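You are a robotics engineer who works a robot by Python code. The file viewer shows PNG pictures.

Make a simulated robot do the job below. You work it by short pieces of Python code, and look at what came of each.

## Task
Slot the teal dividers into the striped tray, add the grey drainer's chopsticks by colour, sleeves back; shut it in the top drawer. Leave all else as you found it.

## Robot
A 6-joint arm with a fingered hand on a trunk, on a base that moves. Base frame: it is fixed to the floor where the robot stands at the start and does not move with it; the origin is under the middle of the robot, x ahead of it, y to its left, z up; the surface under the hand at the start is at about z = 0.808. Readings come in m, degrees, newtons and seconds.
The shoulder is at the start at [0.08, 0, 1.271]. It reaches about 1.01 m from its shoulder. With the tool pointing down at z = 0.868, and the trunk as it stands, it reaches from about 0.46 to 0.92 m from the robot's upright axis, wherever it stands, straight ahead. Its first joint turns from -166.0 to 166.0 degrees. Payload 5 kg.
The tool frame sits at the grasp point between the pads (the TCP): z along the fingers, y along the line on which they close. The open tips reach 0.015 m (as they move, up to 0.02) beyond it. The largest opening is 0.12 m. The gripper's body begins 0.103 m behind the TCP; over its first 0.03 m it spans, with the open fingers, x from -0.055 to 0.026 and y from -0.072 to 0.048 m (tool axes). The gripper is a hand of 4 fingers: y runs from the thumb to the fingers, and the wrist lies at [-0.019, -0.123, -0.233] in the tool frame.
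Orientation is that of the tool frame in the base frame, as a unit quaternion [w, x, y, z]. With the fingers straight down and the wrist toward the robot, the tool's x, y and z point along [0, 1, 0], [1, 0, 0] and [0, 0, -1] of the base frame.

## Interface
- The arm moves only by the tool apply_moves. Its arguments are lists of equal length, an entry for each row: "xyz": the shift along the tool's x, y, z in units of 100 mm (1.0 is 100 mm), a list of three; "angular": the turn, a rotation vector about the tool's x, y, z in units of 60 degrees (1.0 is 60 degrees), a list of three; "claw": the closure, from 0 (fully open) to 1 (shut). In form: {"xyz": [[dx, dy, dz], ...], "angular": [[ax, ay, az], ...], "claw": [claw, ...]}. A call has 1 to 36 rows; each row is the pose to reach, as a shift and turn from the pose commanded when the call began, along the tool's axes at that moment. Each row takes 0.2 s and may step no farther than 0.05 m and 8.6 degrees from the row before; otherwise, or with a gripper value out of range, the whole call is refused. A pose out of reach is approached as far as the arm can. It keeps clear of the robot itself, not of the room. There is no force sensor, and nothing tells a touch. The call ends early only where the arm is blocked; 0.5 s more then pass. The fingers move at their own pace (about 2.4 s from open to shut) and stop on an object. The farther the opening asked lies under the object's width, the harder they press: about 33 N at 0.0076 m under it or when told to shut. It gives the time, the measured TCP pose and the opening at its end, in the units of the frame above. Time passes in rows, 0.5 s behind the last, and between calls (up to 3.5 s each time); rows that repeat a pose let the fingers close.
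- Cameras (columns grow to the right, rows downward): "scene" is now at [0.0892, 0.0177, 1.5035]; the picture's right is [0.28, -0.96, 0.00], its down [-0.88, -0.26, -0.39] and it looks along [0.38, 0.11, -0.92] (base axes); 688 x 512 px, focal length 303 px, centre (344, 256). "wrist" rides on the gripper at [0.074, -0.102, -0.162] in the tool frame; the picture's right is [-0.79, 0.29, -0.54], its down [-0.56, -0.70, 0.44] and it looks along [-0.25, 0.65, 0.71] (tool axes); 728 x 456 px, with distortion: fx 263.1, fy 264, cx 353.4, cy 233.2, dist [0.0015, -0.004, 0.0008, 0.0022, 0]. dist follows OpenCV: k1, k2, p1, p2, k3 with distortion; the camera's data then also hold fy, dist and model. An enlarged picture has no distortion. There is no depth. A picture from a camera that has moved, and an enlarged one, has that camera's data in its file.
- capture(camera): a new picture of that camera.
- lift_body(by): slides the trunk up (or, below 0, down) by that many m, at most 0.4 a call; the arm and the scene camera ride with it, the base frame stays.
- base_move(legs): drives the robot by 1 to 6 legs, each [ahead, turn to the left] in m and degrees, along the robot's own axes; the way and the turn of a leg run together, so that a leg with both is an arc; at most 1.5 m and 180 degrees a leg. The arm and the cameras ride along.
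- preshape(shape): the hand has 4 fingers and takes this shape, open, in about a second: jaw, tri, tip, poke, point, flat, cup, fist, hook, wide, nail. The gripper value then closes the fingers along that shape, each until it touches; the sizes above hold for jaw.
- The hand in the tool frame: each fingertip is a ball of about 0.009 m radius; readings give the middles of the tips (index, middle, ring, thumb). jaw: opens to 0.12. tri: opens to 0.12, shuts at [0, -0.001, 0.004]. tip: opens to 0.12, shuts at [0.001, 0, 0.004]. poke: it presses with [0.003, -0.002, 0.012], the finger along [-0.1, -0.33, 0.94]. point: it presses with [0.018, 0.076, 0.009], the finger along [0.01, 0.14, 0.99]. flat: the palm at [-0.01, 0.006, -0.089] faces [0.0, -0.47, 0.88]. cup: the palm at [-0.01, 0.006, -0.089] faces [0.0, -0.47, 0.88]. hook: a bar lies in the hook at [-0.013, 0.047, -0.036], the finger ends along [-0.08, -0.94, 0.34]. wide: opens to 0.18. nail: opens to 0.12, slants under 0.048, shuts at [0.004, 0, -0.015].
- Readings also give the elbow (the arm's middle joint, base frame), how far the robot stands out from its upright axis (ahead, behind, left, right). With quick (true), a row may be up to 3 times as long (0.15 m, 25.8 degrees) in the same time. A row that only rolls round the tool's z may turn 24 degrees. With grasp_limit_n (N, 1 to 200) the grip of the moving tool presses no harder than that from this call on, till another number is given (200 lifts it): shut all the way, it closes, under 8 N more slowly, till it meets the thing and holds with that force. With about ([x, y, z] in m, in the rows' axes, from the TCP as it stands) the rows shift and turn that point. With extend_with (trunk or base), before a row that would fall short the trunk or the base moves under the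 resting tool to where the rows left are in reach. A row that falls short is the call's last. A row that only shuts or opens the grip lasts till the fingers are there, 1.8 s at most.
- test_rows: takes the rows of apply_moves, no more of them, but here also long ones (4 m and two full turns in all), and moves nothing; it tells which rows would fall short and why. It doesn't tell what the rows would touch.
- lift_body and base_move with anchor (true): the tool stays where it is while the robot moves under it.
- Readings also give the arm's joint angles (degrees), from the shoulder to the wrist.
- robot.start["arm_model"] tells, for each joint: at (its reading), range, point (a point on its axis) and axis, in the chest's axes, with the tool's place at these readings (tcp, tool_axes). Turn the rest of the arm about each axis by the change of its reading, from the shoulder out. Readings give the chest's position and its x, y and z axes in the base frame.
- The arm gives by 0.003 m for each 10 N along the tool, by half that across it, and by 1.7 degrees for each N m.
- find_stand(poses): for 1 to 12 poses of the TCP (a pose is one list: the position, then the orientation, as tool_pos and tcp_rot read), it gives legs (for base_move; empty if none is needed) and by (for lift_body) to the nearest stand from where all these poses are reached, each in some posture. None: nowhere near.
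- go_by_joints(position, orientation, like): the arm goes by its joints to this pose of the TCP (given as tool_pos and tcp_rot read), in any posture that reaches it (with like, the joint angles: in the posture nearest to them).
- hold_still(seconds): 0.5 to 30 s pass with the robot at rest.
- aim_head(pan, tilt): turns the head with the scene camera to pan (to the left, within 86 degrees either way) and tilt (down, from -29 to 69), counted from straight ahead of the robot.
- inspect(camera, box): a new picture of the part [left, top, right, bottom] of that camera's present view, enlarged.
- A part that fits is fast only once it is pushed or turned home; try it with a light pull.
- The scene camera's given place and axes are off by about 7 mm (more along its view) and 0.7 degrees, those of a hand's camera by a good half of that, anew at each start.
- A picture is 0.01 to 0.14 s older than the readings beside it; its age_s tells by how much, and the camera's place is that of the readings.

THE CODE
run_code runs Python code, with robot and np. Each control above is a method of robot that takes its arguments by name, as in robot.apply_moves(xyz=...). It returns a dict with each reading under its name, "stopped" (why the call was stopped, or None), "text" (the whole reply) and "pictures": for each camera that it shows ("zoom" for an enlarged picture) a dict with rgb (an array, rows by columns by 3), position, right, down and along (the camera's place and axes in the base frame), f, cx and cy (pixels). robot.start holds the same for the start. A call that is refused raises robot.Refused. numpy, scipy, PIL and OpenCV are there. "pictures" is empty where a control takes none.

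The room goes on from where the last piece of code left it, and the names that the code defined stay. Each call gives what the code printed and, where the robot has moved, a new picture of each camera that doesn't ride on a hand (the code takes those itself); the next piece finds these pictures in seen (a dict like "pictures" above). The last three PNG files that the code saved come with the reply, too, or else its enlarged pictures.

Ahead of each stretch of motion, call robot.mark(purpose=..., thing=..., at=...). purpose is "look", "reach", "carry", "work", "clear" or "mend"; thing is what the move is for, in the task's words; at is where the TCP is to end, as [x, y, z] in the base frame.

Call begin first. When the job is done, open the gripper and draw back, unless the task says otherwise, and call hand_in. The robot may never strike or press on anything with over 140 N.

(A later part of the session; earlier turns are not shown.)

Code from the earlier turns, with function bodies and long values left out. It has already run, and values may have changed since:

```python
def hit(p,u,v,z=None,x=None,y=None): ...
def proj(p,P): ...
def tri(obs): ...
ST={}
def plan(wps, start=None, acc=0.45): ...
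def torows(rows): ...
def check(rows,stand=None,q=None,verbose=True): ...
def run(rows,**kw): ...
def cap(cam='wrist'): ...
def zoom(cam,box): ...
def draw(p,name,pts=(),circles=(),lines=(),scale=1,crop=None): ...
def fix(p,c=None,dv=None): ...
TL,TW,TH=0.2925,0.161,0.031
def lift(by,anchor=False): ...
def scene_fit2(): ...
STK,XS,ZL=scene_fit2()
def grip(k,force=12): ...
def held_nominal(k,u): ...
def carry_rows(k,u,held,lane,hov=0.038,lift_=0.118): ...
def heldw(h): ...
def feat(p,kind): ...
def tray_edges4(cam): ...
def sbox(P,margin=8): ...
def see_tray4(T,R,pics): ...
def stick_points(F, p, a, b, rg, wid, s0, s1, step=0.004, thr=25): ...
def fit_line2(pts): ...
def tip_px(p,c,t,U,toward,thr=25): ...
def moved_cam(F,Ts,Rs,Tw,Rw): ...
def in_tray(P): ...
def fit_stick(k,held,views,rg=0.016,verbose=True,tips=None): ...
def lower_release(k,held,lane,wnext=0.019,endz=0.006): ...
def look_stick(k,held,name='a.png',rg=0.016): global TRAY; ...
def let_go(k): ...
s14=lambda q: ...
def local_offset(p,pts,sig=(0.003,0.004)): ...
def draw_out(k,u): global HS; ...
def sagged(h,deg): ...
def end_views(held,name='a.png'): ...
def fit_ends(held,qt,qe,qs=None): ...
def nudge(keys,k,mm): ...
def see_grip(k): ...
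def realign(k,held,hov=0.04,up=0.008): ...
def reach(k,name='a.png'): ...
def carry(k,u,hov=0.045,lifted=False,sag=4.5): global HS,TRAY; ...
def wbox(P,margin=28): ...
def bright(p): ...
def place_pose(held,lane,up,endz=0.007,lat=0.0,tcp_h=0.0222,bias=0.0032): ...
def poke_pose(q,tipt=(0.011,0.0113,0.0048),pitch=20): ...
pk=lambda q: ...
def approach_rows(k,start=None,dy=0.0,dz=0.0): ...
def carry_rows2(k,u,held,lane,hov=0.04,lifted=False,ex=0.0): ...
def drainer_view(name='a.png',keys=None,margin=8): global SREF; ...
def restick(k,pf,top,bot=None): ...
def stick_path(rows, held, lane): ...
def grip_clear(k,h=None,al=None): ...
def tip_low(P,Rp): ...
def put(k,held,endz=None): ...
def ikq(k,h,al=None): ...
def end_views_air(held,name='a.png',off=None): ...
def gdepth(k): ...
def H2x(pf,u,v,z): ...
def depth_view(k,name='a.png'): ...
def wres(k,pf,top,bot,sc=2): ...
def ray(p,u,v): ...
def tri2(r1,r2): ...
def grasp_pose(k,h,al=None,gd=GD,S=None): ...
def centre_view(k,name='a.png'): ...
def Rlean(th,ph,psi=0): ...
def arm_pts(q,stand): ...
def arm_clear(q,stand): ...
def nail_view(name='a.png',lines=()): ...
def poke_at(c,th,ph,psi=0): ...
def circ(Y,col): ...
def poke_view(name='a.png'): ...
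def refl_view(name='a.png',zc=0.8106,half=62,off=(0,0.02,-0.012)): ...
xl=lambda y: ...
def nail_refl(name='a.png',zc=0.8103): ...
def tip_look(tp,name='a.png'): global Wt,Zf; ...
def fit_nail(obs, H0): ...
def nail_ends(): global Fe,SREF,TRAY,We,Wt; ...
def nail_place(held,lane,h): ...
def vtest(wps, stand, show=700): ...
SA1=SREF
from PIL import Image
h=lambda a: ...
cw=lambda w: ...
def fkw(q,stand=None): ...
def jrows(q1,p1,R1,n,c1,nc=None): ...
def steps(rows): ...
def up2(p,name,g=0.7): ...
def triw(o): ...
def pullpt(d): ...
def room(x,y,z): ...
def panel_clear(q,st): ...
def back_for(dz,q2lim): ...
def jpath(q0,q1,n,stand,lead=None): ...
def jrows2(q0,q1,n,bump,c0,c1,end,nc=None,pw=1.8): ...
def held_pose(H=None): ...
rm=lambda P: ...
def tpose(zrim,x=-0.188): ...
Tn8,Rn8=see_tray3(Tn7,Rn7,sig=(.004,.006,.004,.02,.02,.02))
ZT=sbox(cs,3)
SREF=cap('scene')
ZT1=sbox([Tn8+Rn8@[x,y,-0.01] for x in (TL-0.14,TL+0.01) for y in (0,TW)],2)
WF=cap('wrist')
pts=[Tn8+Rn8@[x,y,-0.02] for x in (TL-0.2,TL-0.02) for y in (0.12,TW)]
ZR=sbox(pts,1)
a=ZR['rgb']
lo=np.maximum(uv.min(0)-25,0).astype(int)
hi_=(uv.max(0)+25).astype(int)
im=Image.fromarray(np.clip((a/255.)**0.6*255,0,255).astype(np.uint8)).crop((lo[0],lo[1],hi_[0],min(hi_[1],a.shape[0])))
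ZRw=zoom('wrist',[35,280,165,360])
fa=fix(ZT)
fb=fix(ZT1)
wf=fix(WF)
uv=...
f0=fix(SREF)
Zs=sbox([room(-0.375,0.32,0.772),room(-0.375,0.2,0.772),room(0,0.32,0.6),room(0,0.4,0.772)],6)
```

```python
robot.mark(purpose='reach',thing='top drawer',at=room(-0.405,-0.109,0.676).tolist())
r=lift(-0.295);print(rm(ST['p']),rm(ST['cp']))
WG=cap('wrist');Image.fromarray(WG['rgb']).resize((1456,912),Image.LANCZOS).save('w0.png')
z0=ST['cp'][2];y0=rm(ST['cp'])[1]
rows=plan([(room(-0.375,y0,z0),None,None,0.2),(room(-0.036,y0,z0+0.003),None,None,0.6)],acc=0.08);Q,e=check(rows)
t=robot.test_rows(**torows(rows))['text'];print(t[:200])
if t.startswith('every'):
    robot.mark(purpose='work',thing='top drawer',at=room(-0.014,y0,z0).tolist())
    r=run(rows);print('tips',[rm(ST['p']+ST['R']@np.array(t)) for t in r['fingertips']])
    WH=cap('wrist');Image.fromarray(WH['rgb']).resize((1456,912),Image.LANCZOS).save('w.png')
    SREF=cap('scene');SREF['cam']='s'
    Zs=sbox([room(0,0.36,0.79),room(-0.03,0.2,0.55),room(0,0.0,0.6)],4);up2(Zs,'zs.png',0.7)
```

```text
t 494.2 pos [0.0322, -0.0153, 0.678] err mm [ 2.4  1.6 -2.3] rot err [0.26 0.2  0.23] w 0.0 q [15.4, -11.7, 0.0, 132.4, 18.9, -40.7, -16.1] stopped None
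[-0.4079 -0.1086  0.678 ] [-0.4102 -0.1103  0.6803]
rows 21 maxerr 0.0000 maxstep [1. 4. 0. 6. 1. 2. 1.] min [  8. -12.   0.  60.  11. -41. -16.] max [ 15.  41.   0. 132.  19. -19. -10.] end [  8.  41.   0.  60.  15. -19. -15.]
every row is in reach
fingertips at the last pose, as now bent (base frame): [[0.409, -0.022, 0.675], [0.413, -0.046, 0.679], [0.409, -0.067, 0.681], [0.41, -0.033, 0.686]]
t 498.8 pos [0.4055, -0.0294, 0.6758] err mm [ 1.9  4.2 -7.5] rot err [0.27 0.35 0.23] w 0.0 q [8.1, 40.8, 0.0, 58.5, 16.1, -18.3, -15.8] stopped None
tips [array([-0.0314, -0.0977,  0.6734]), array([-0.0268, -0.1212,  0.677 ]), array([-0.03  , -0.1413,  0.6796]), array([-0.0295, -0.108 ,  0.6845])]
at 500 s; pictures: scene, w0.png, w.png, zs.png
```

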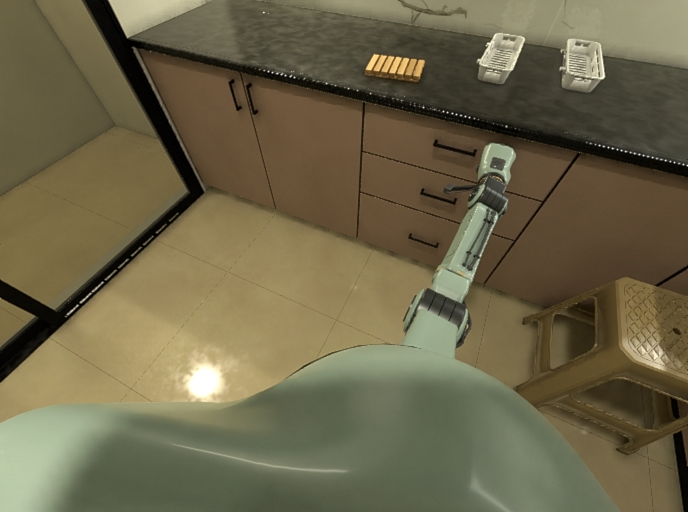

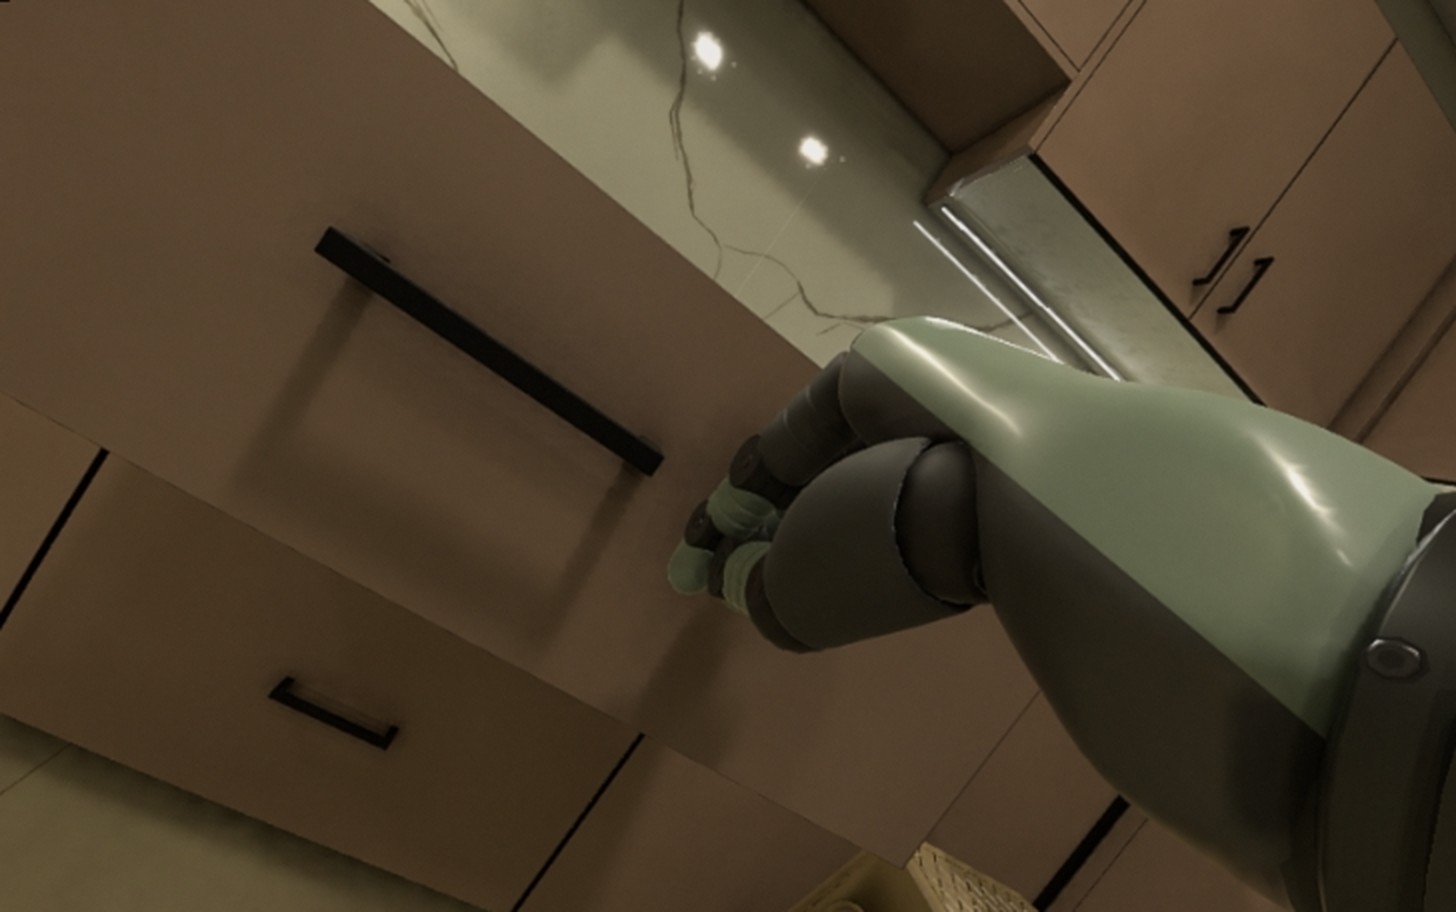

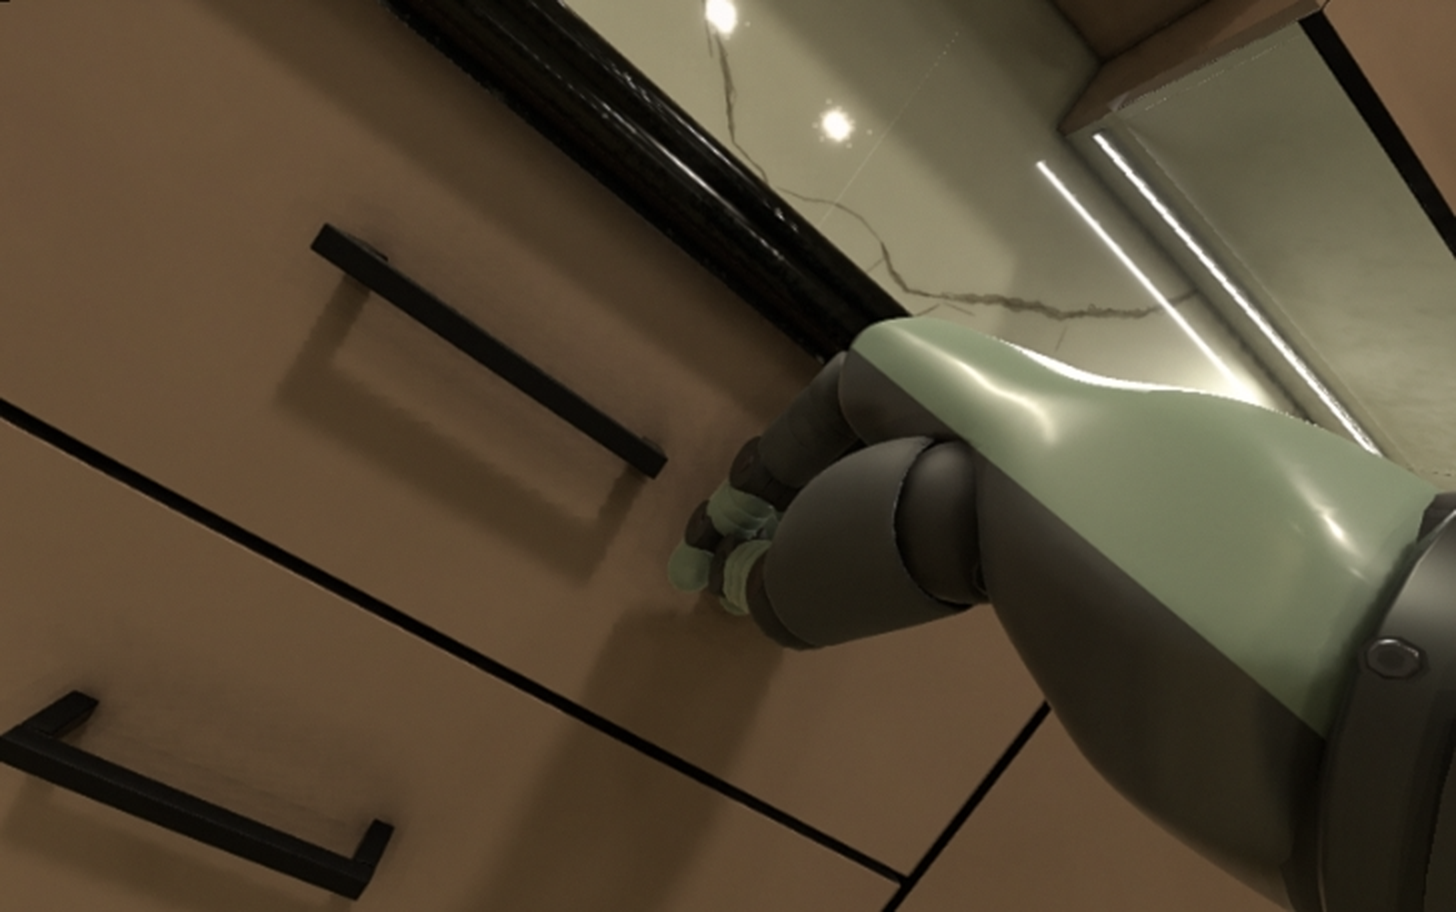

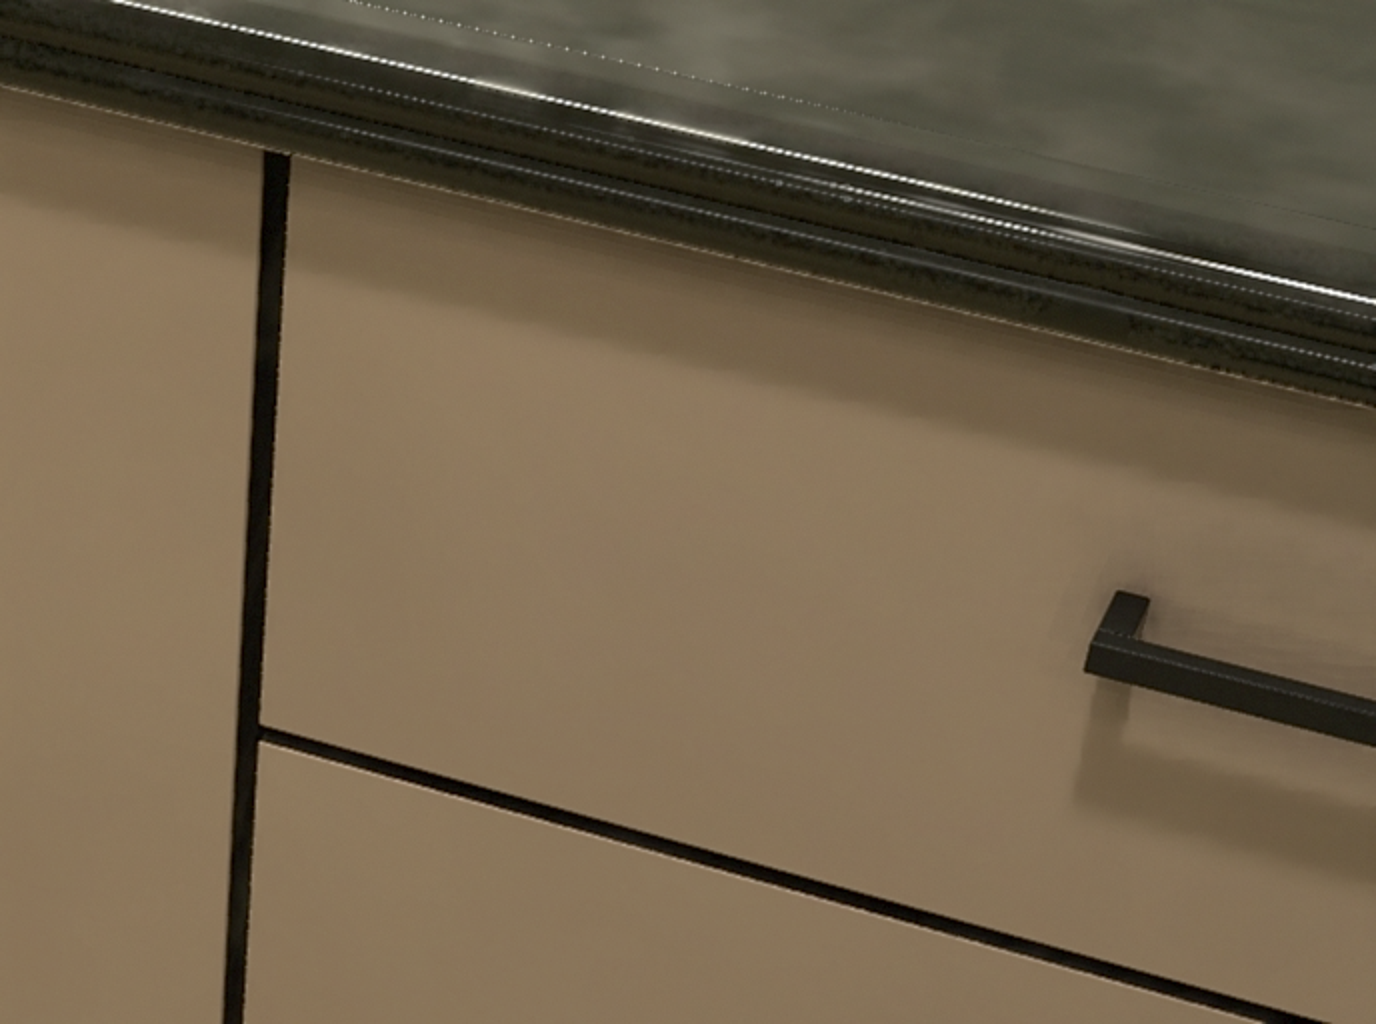

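```python
PF=room(-0.26,y0,0.74)
rows=plan([(room(-0.08,y0,z0+0.008),None,1.0,0.7),(PF,None,0.0,0.7)],acc=0.2)
rows+= [rows[-1]]
t=robot.test_rows(**torows(rows))['text'];print(t[:120])
robot.mark(purpose='clear',thing='top drawer',at=PF.tolist())
r=run(rows)
SREF=cap('scene');SREF['cam']='s'
Zs=sbox([room(0,0.36,0.8),room(0,0.36,0.3),room(0,-0.36,0.8),room(0,-0.36,0.4)],4);up2(Zs,'zs.png',0.75)
Image.fromarray(robot.start['pictures']['scene']['rgb']).resize((1376,1024),Image.LANCZOS).save('s0.png')
WI=cap('wrist');Image.fromarray(WI['rgb']).resize((1456,912),Image.LANCZOS).save('w.png')
```

```text
every row is in reach
fingertips at the last pose, as now bent (base frame): [[0.186, -0.013, 0.734], [0.189, -0.037, 0.
t 504.3 pos [0.1833, -0.0202, 0.7337] err mm [ 3.4  3.4 -6.3] rot err [0.27 0.35 0.23] w 0.034 q [10.8, 12.3, 0.0, 116.0, 10.5, -47.1, -8.0] stopped None
at 506 s; pictures: scene, zs.png, s0.png, w.png
```

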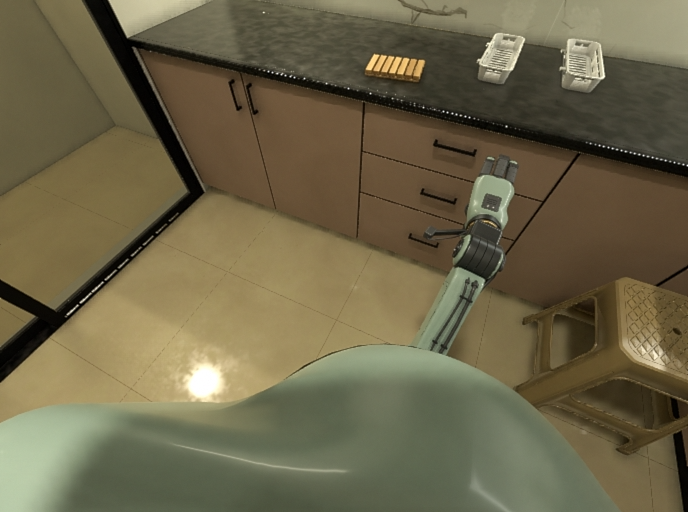

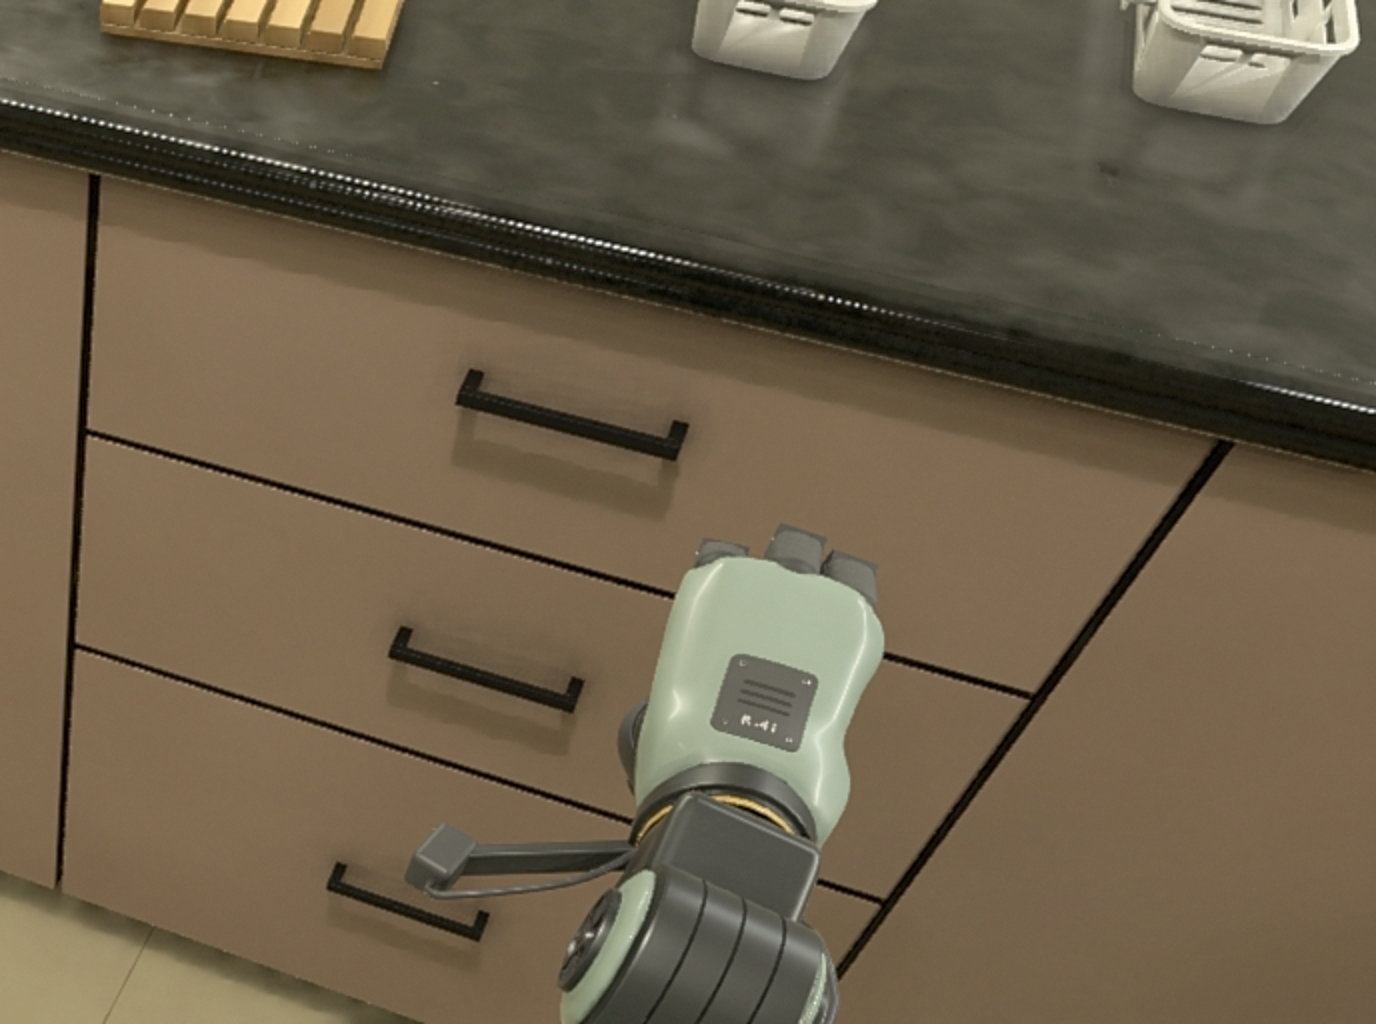

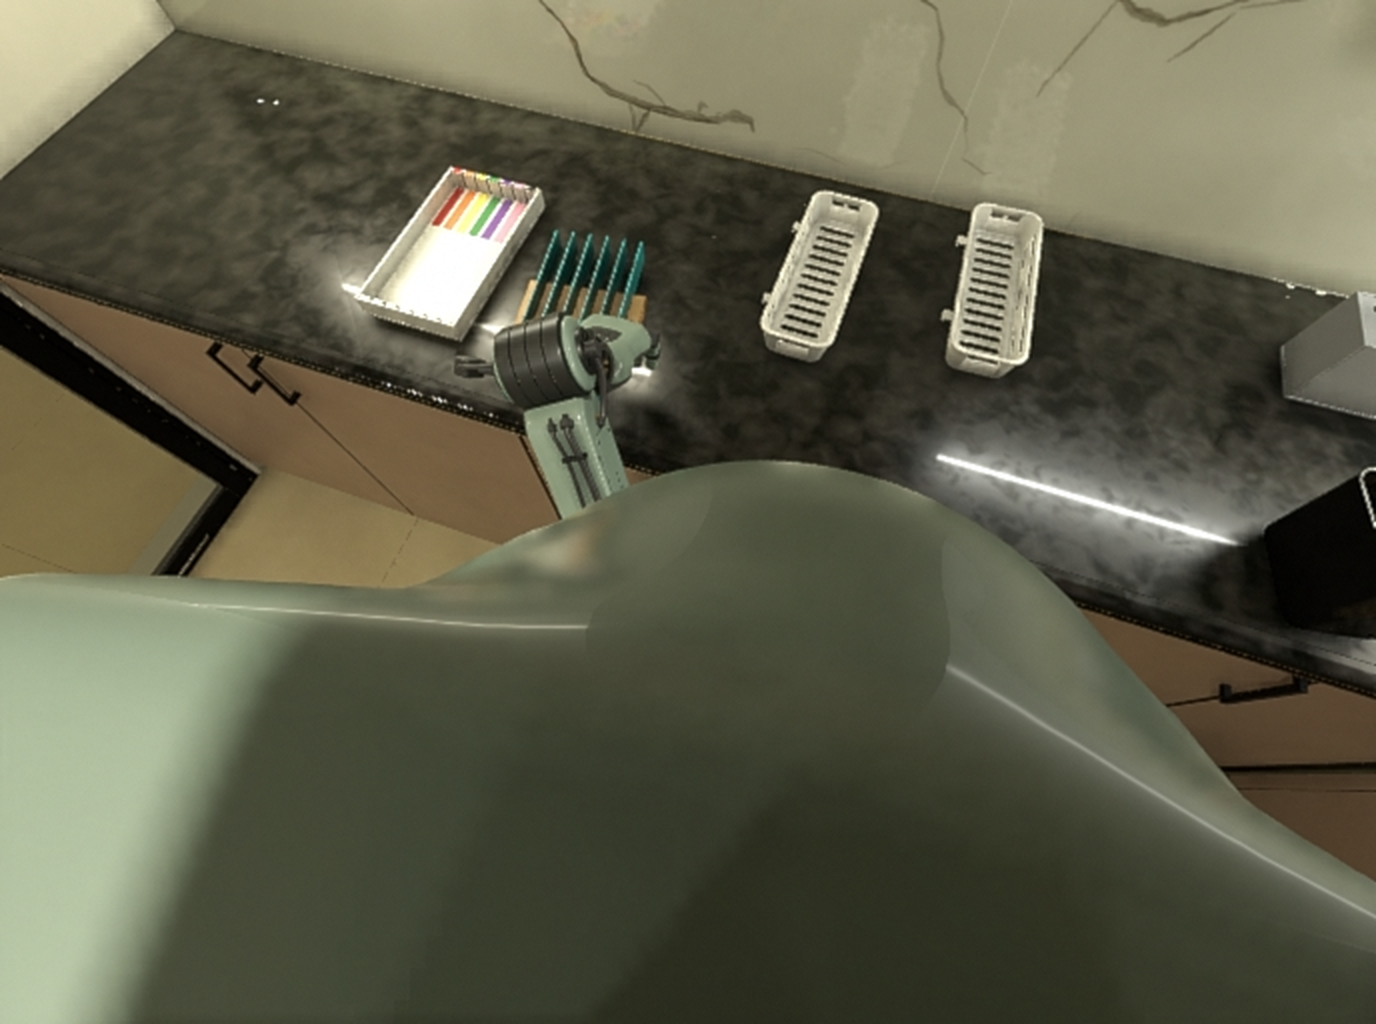

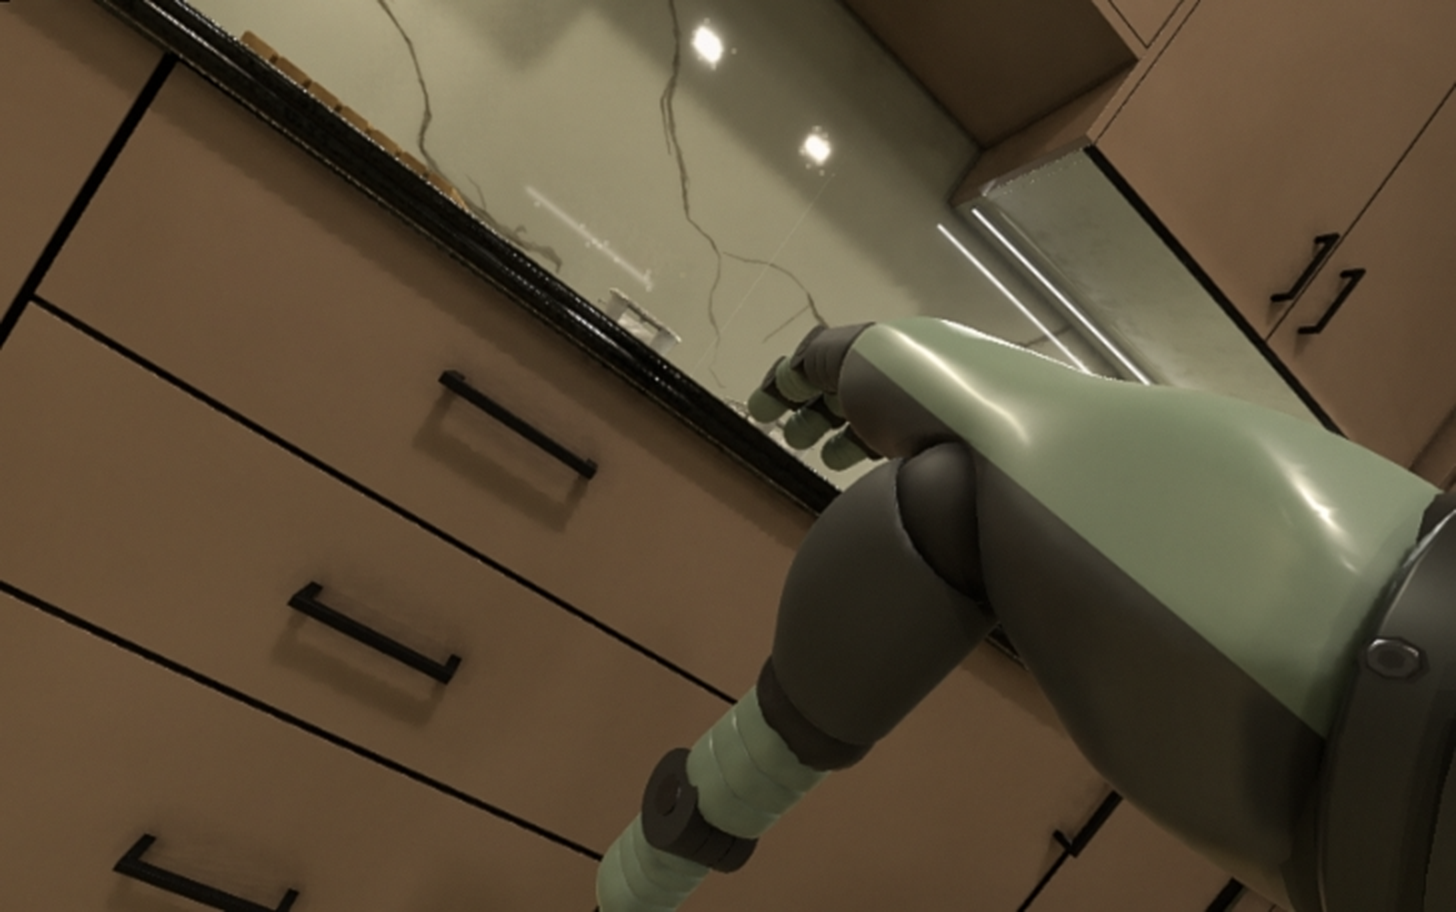

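```python
s0=fix(dict(robot.start['pictures']['scene'],cam='s'));sa=fix(dict(SA1,cam='s'));sn=fix(SREF)
P={'rack back right':H2x(s0,646,297,0.825),'rack back left':H2x(s0,528,281,0.825),'basket1 front':H2x(s0,792,358,0.808),'basket2 front':H2x(s0,977,374,0.808),'drainer corner':H2x(s0,1283,398,0.808),'cup corner':H2x(s0,1268,530,0.808)}
print({k:v.round(3) for k,v in P.items()})
draw(sn,'n.png',pts=list(P.values())[:4],scale=4,crop=(340,20,620,110))
draw(sa,'a.png',pts=list(P.values()),scale=4,crop=(230,170,580,280))
```

```text
{'rack back right': array([0.685, 0.265, 0.825]), 'rack back left': array([0.665, 0.444, 0.825]), 'basket1 front': array([0.652, 0.035, 0.808]), 'basket2 front': array([ 0.699, -0.221,  0.808]), 'drainer corner': array([ 0.778, -0.63 ,  0.808]), 'cup corner': array([ 0.562, -0.593,  0.808])}
at 506 s; pictures: n.png, a.png
```

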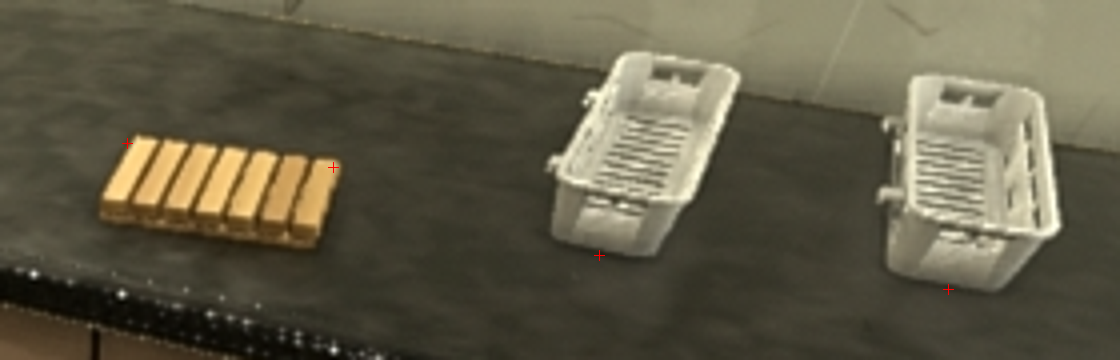

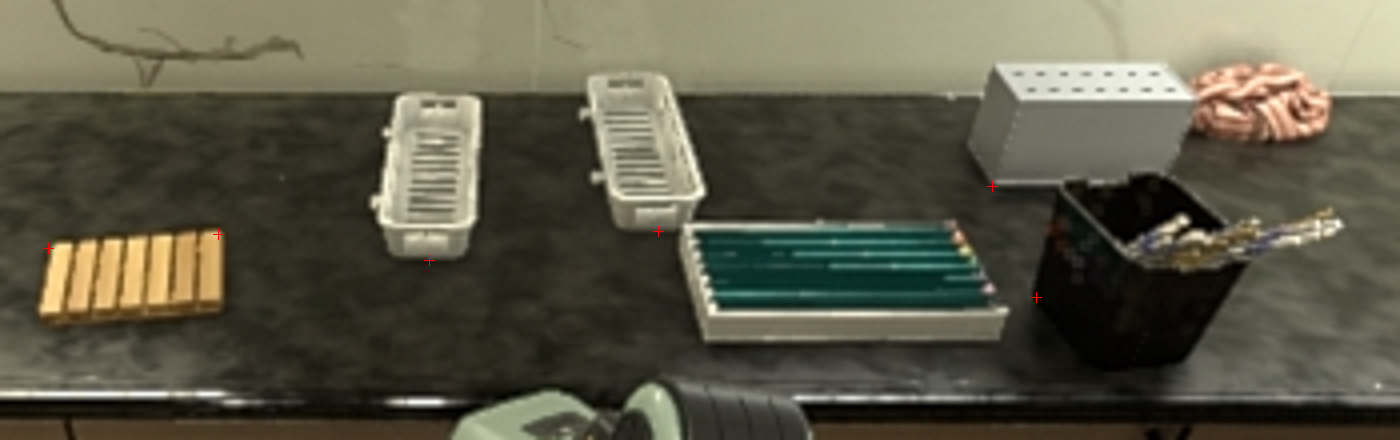

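Request:
hand_in()

```text
Handed in.
```

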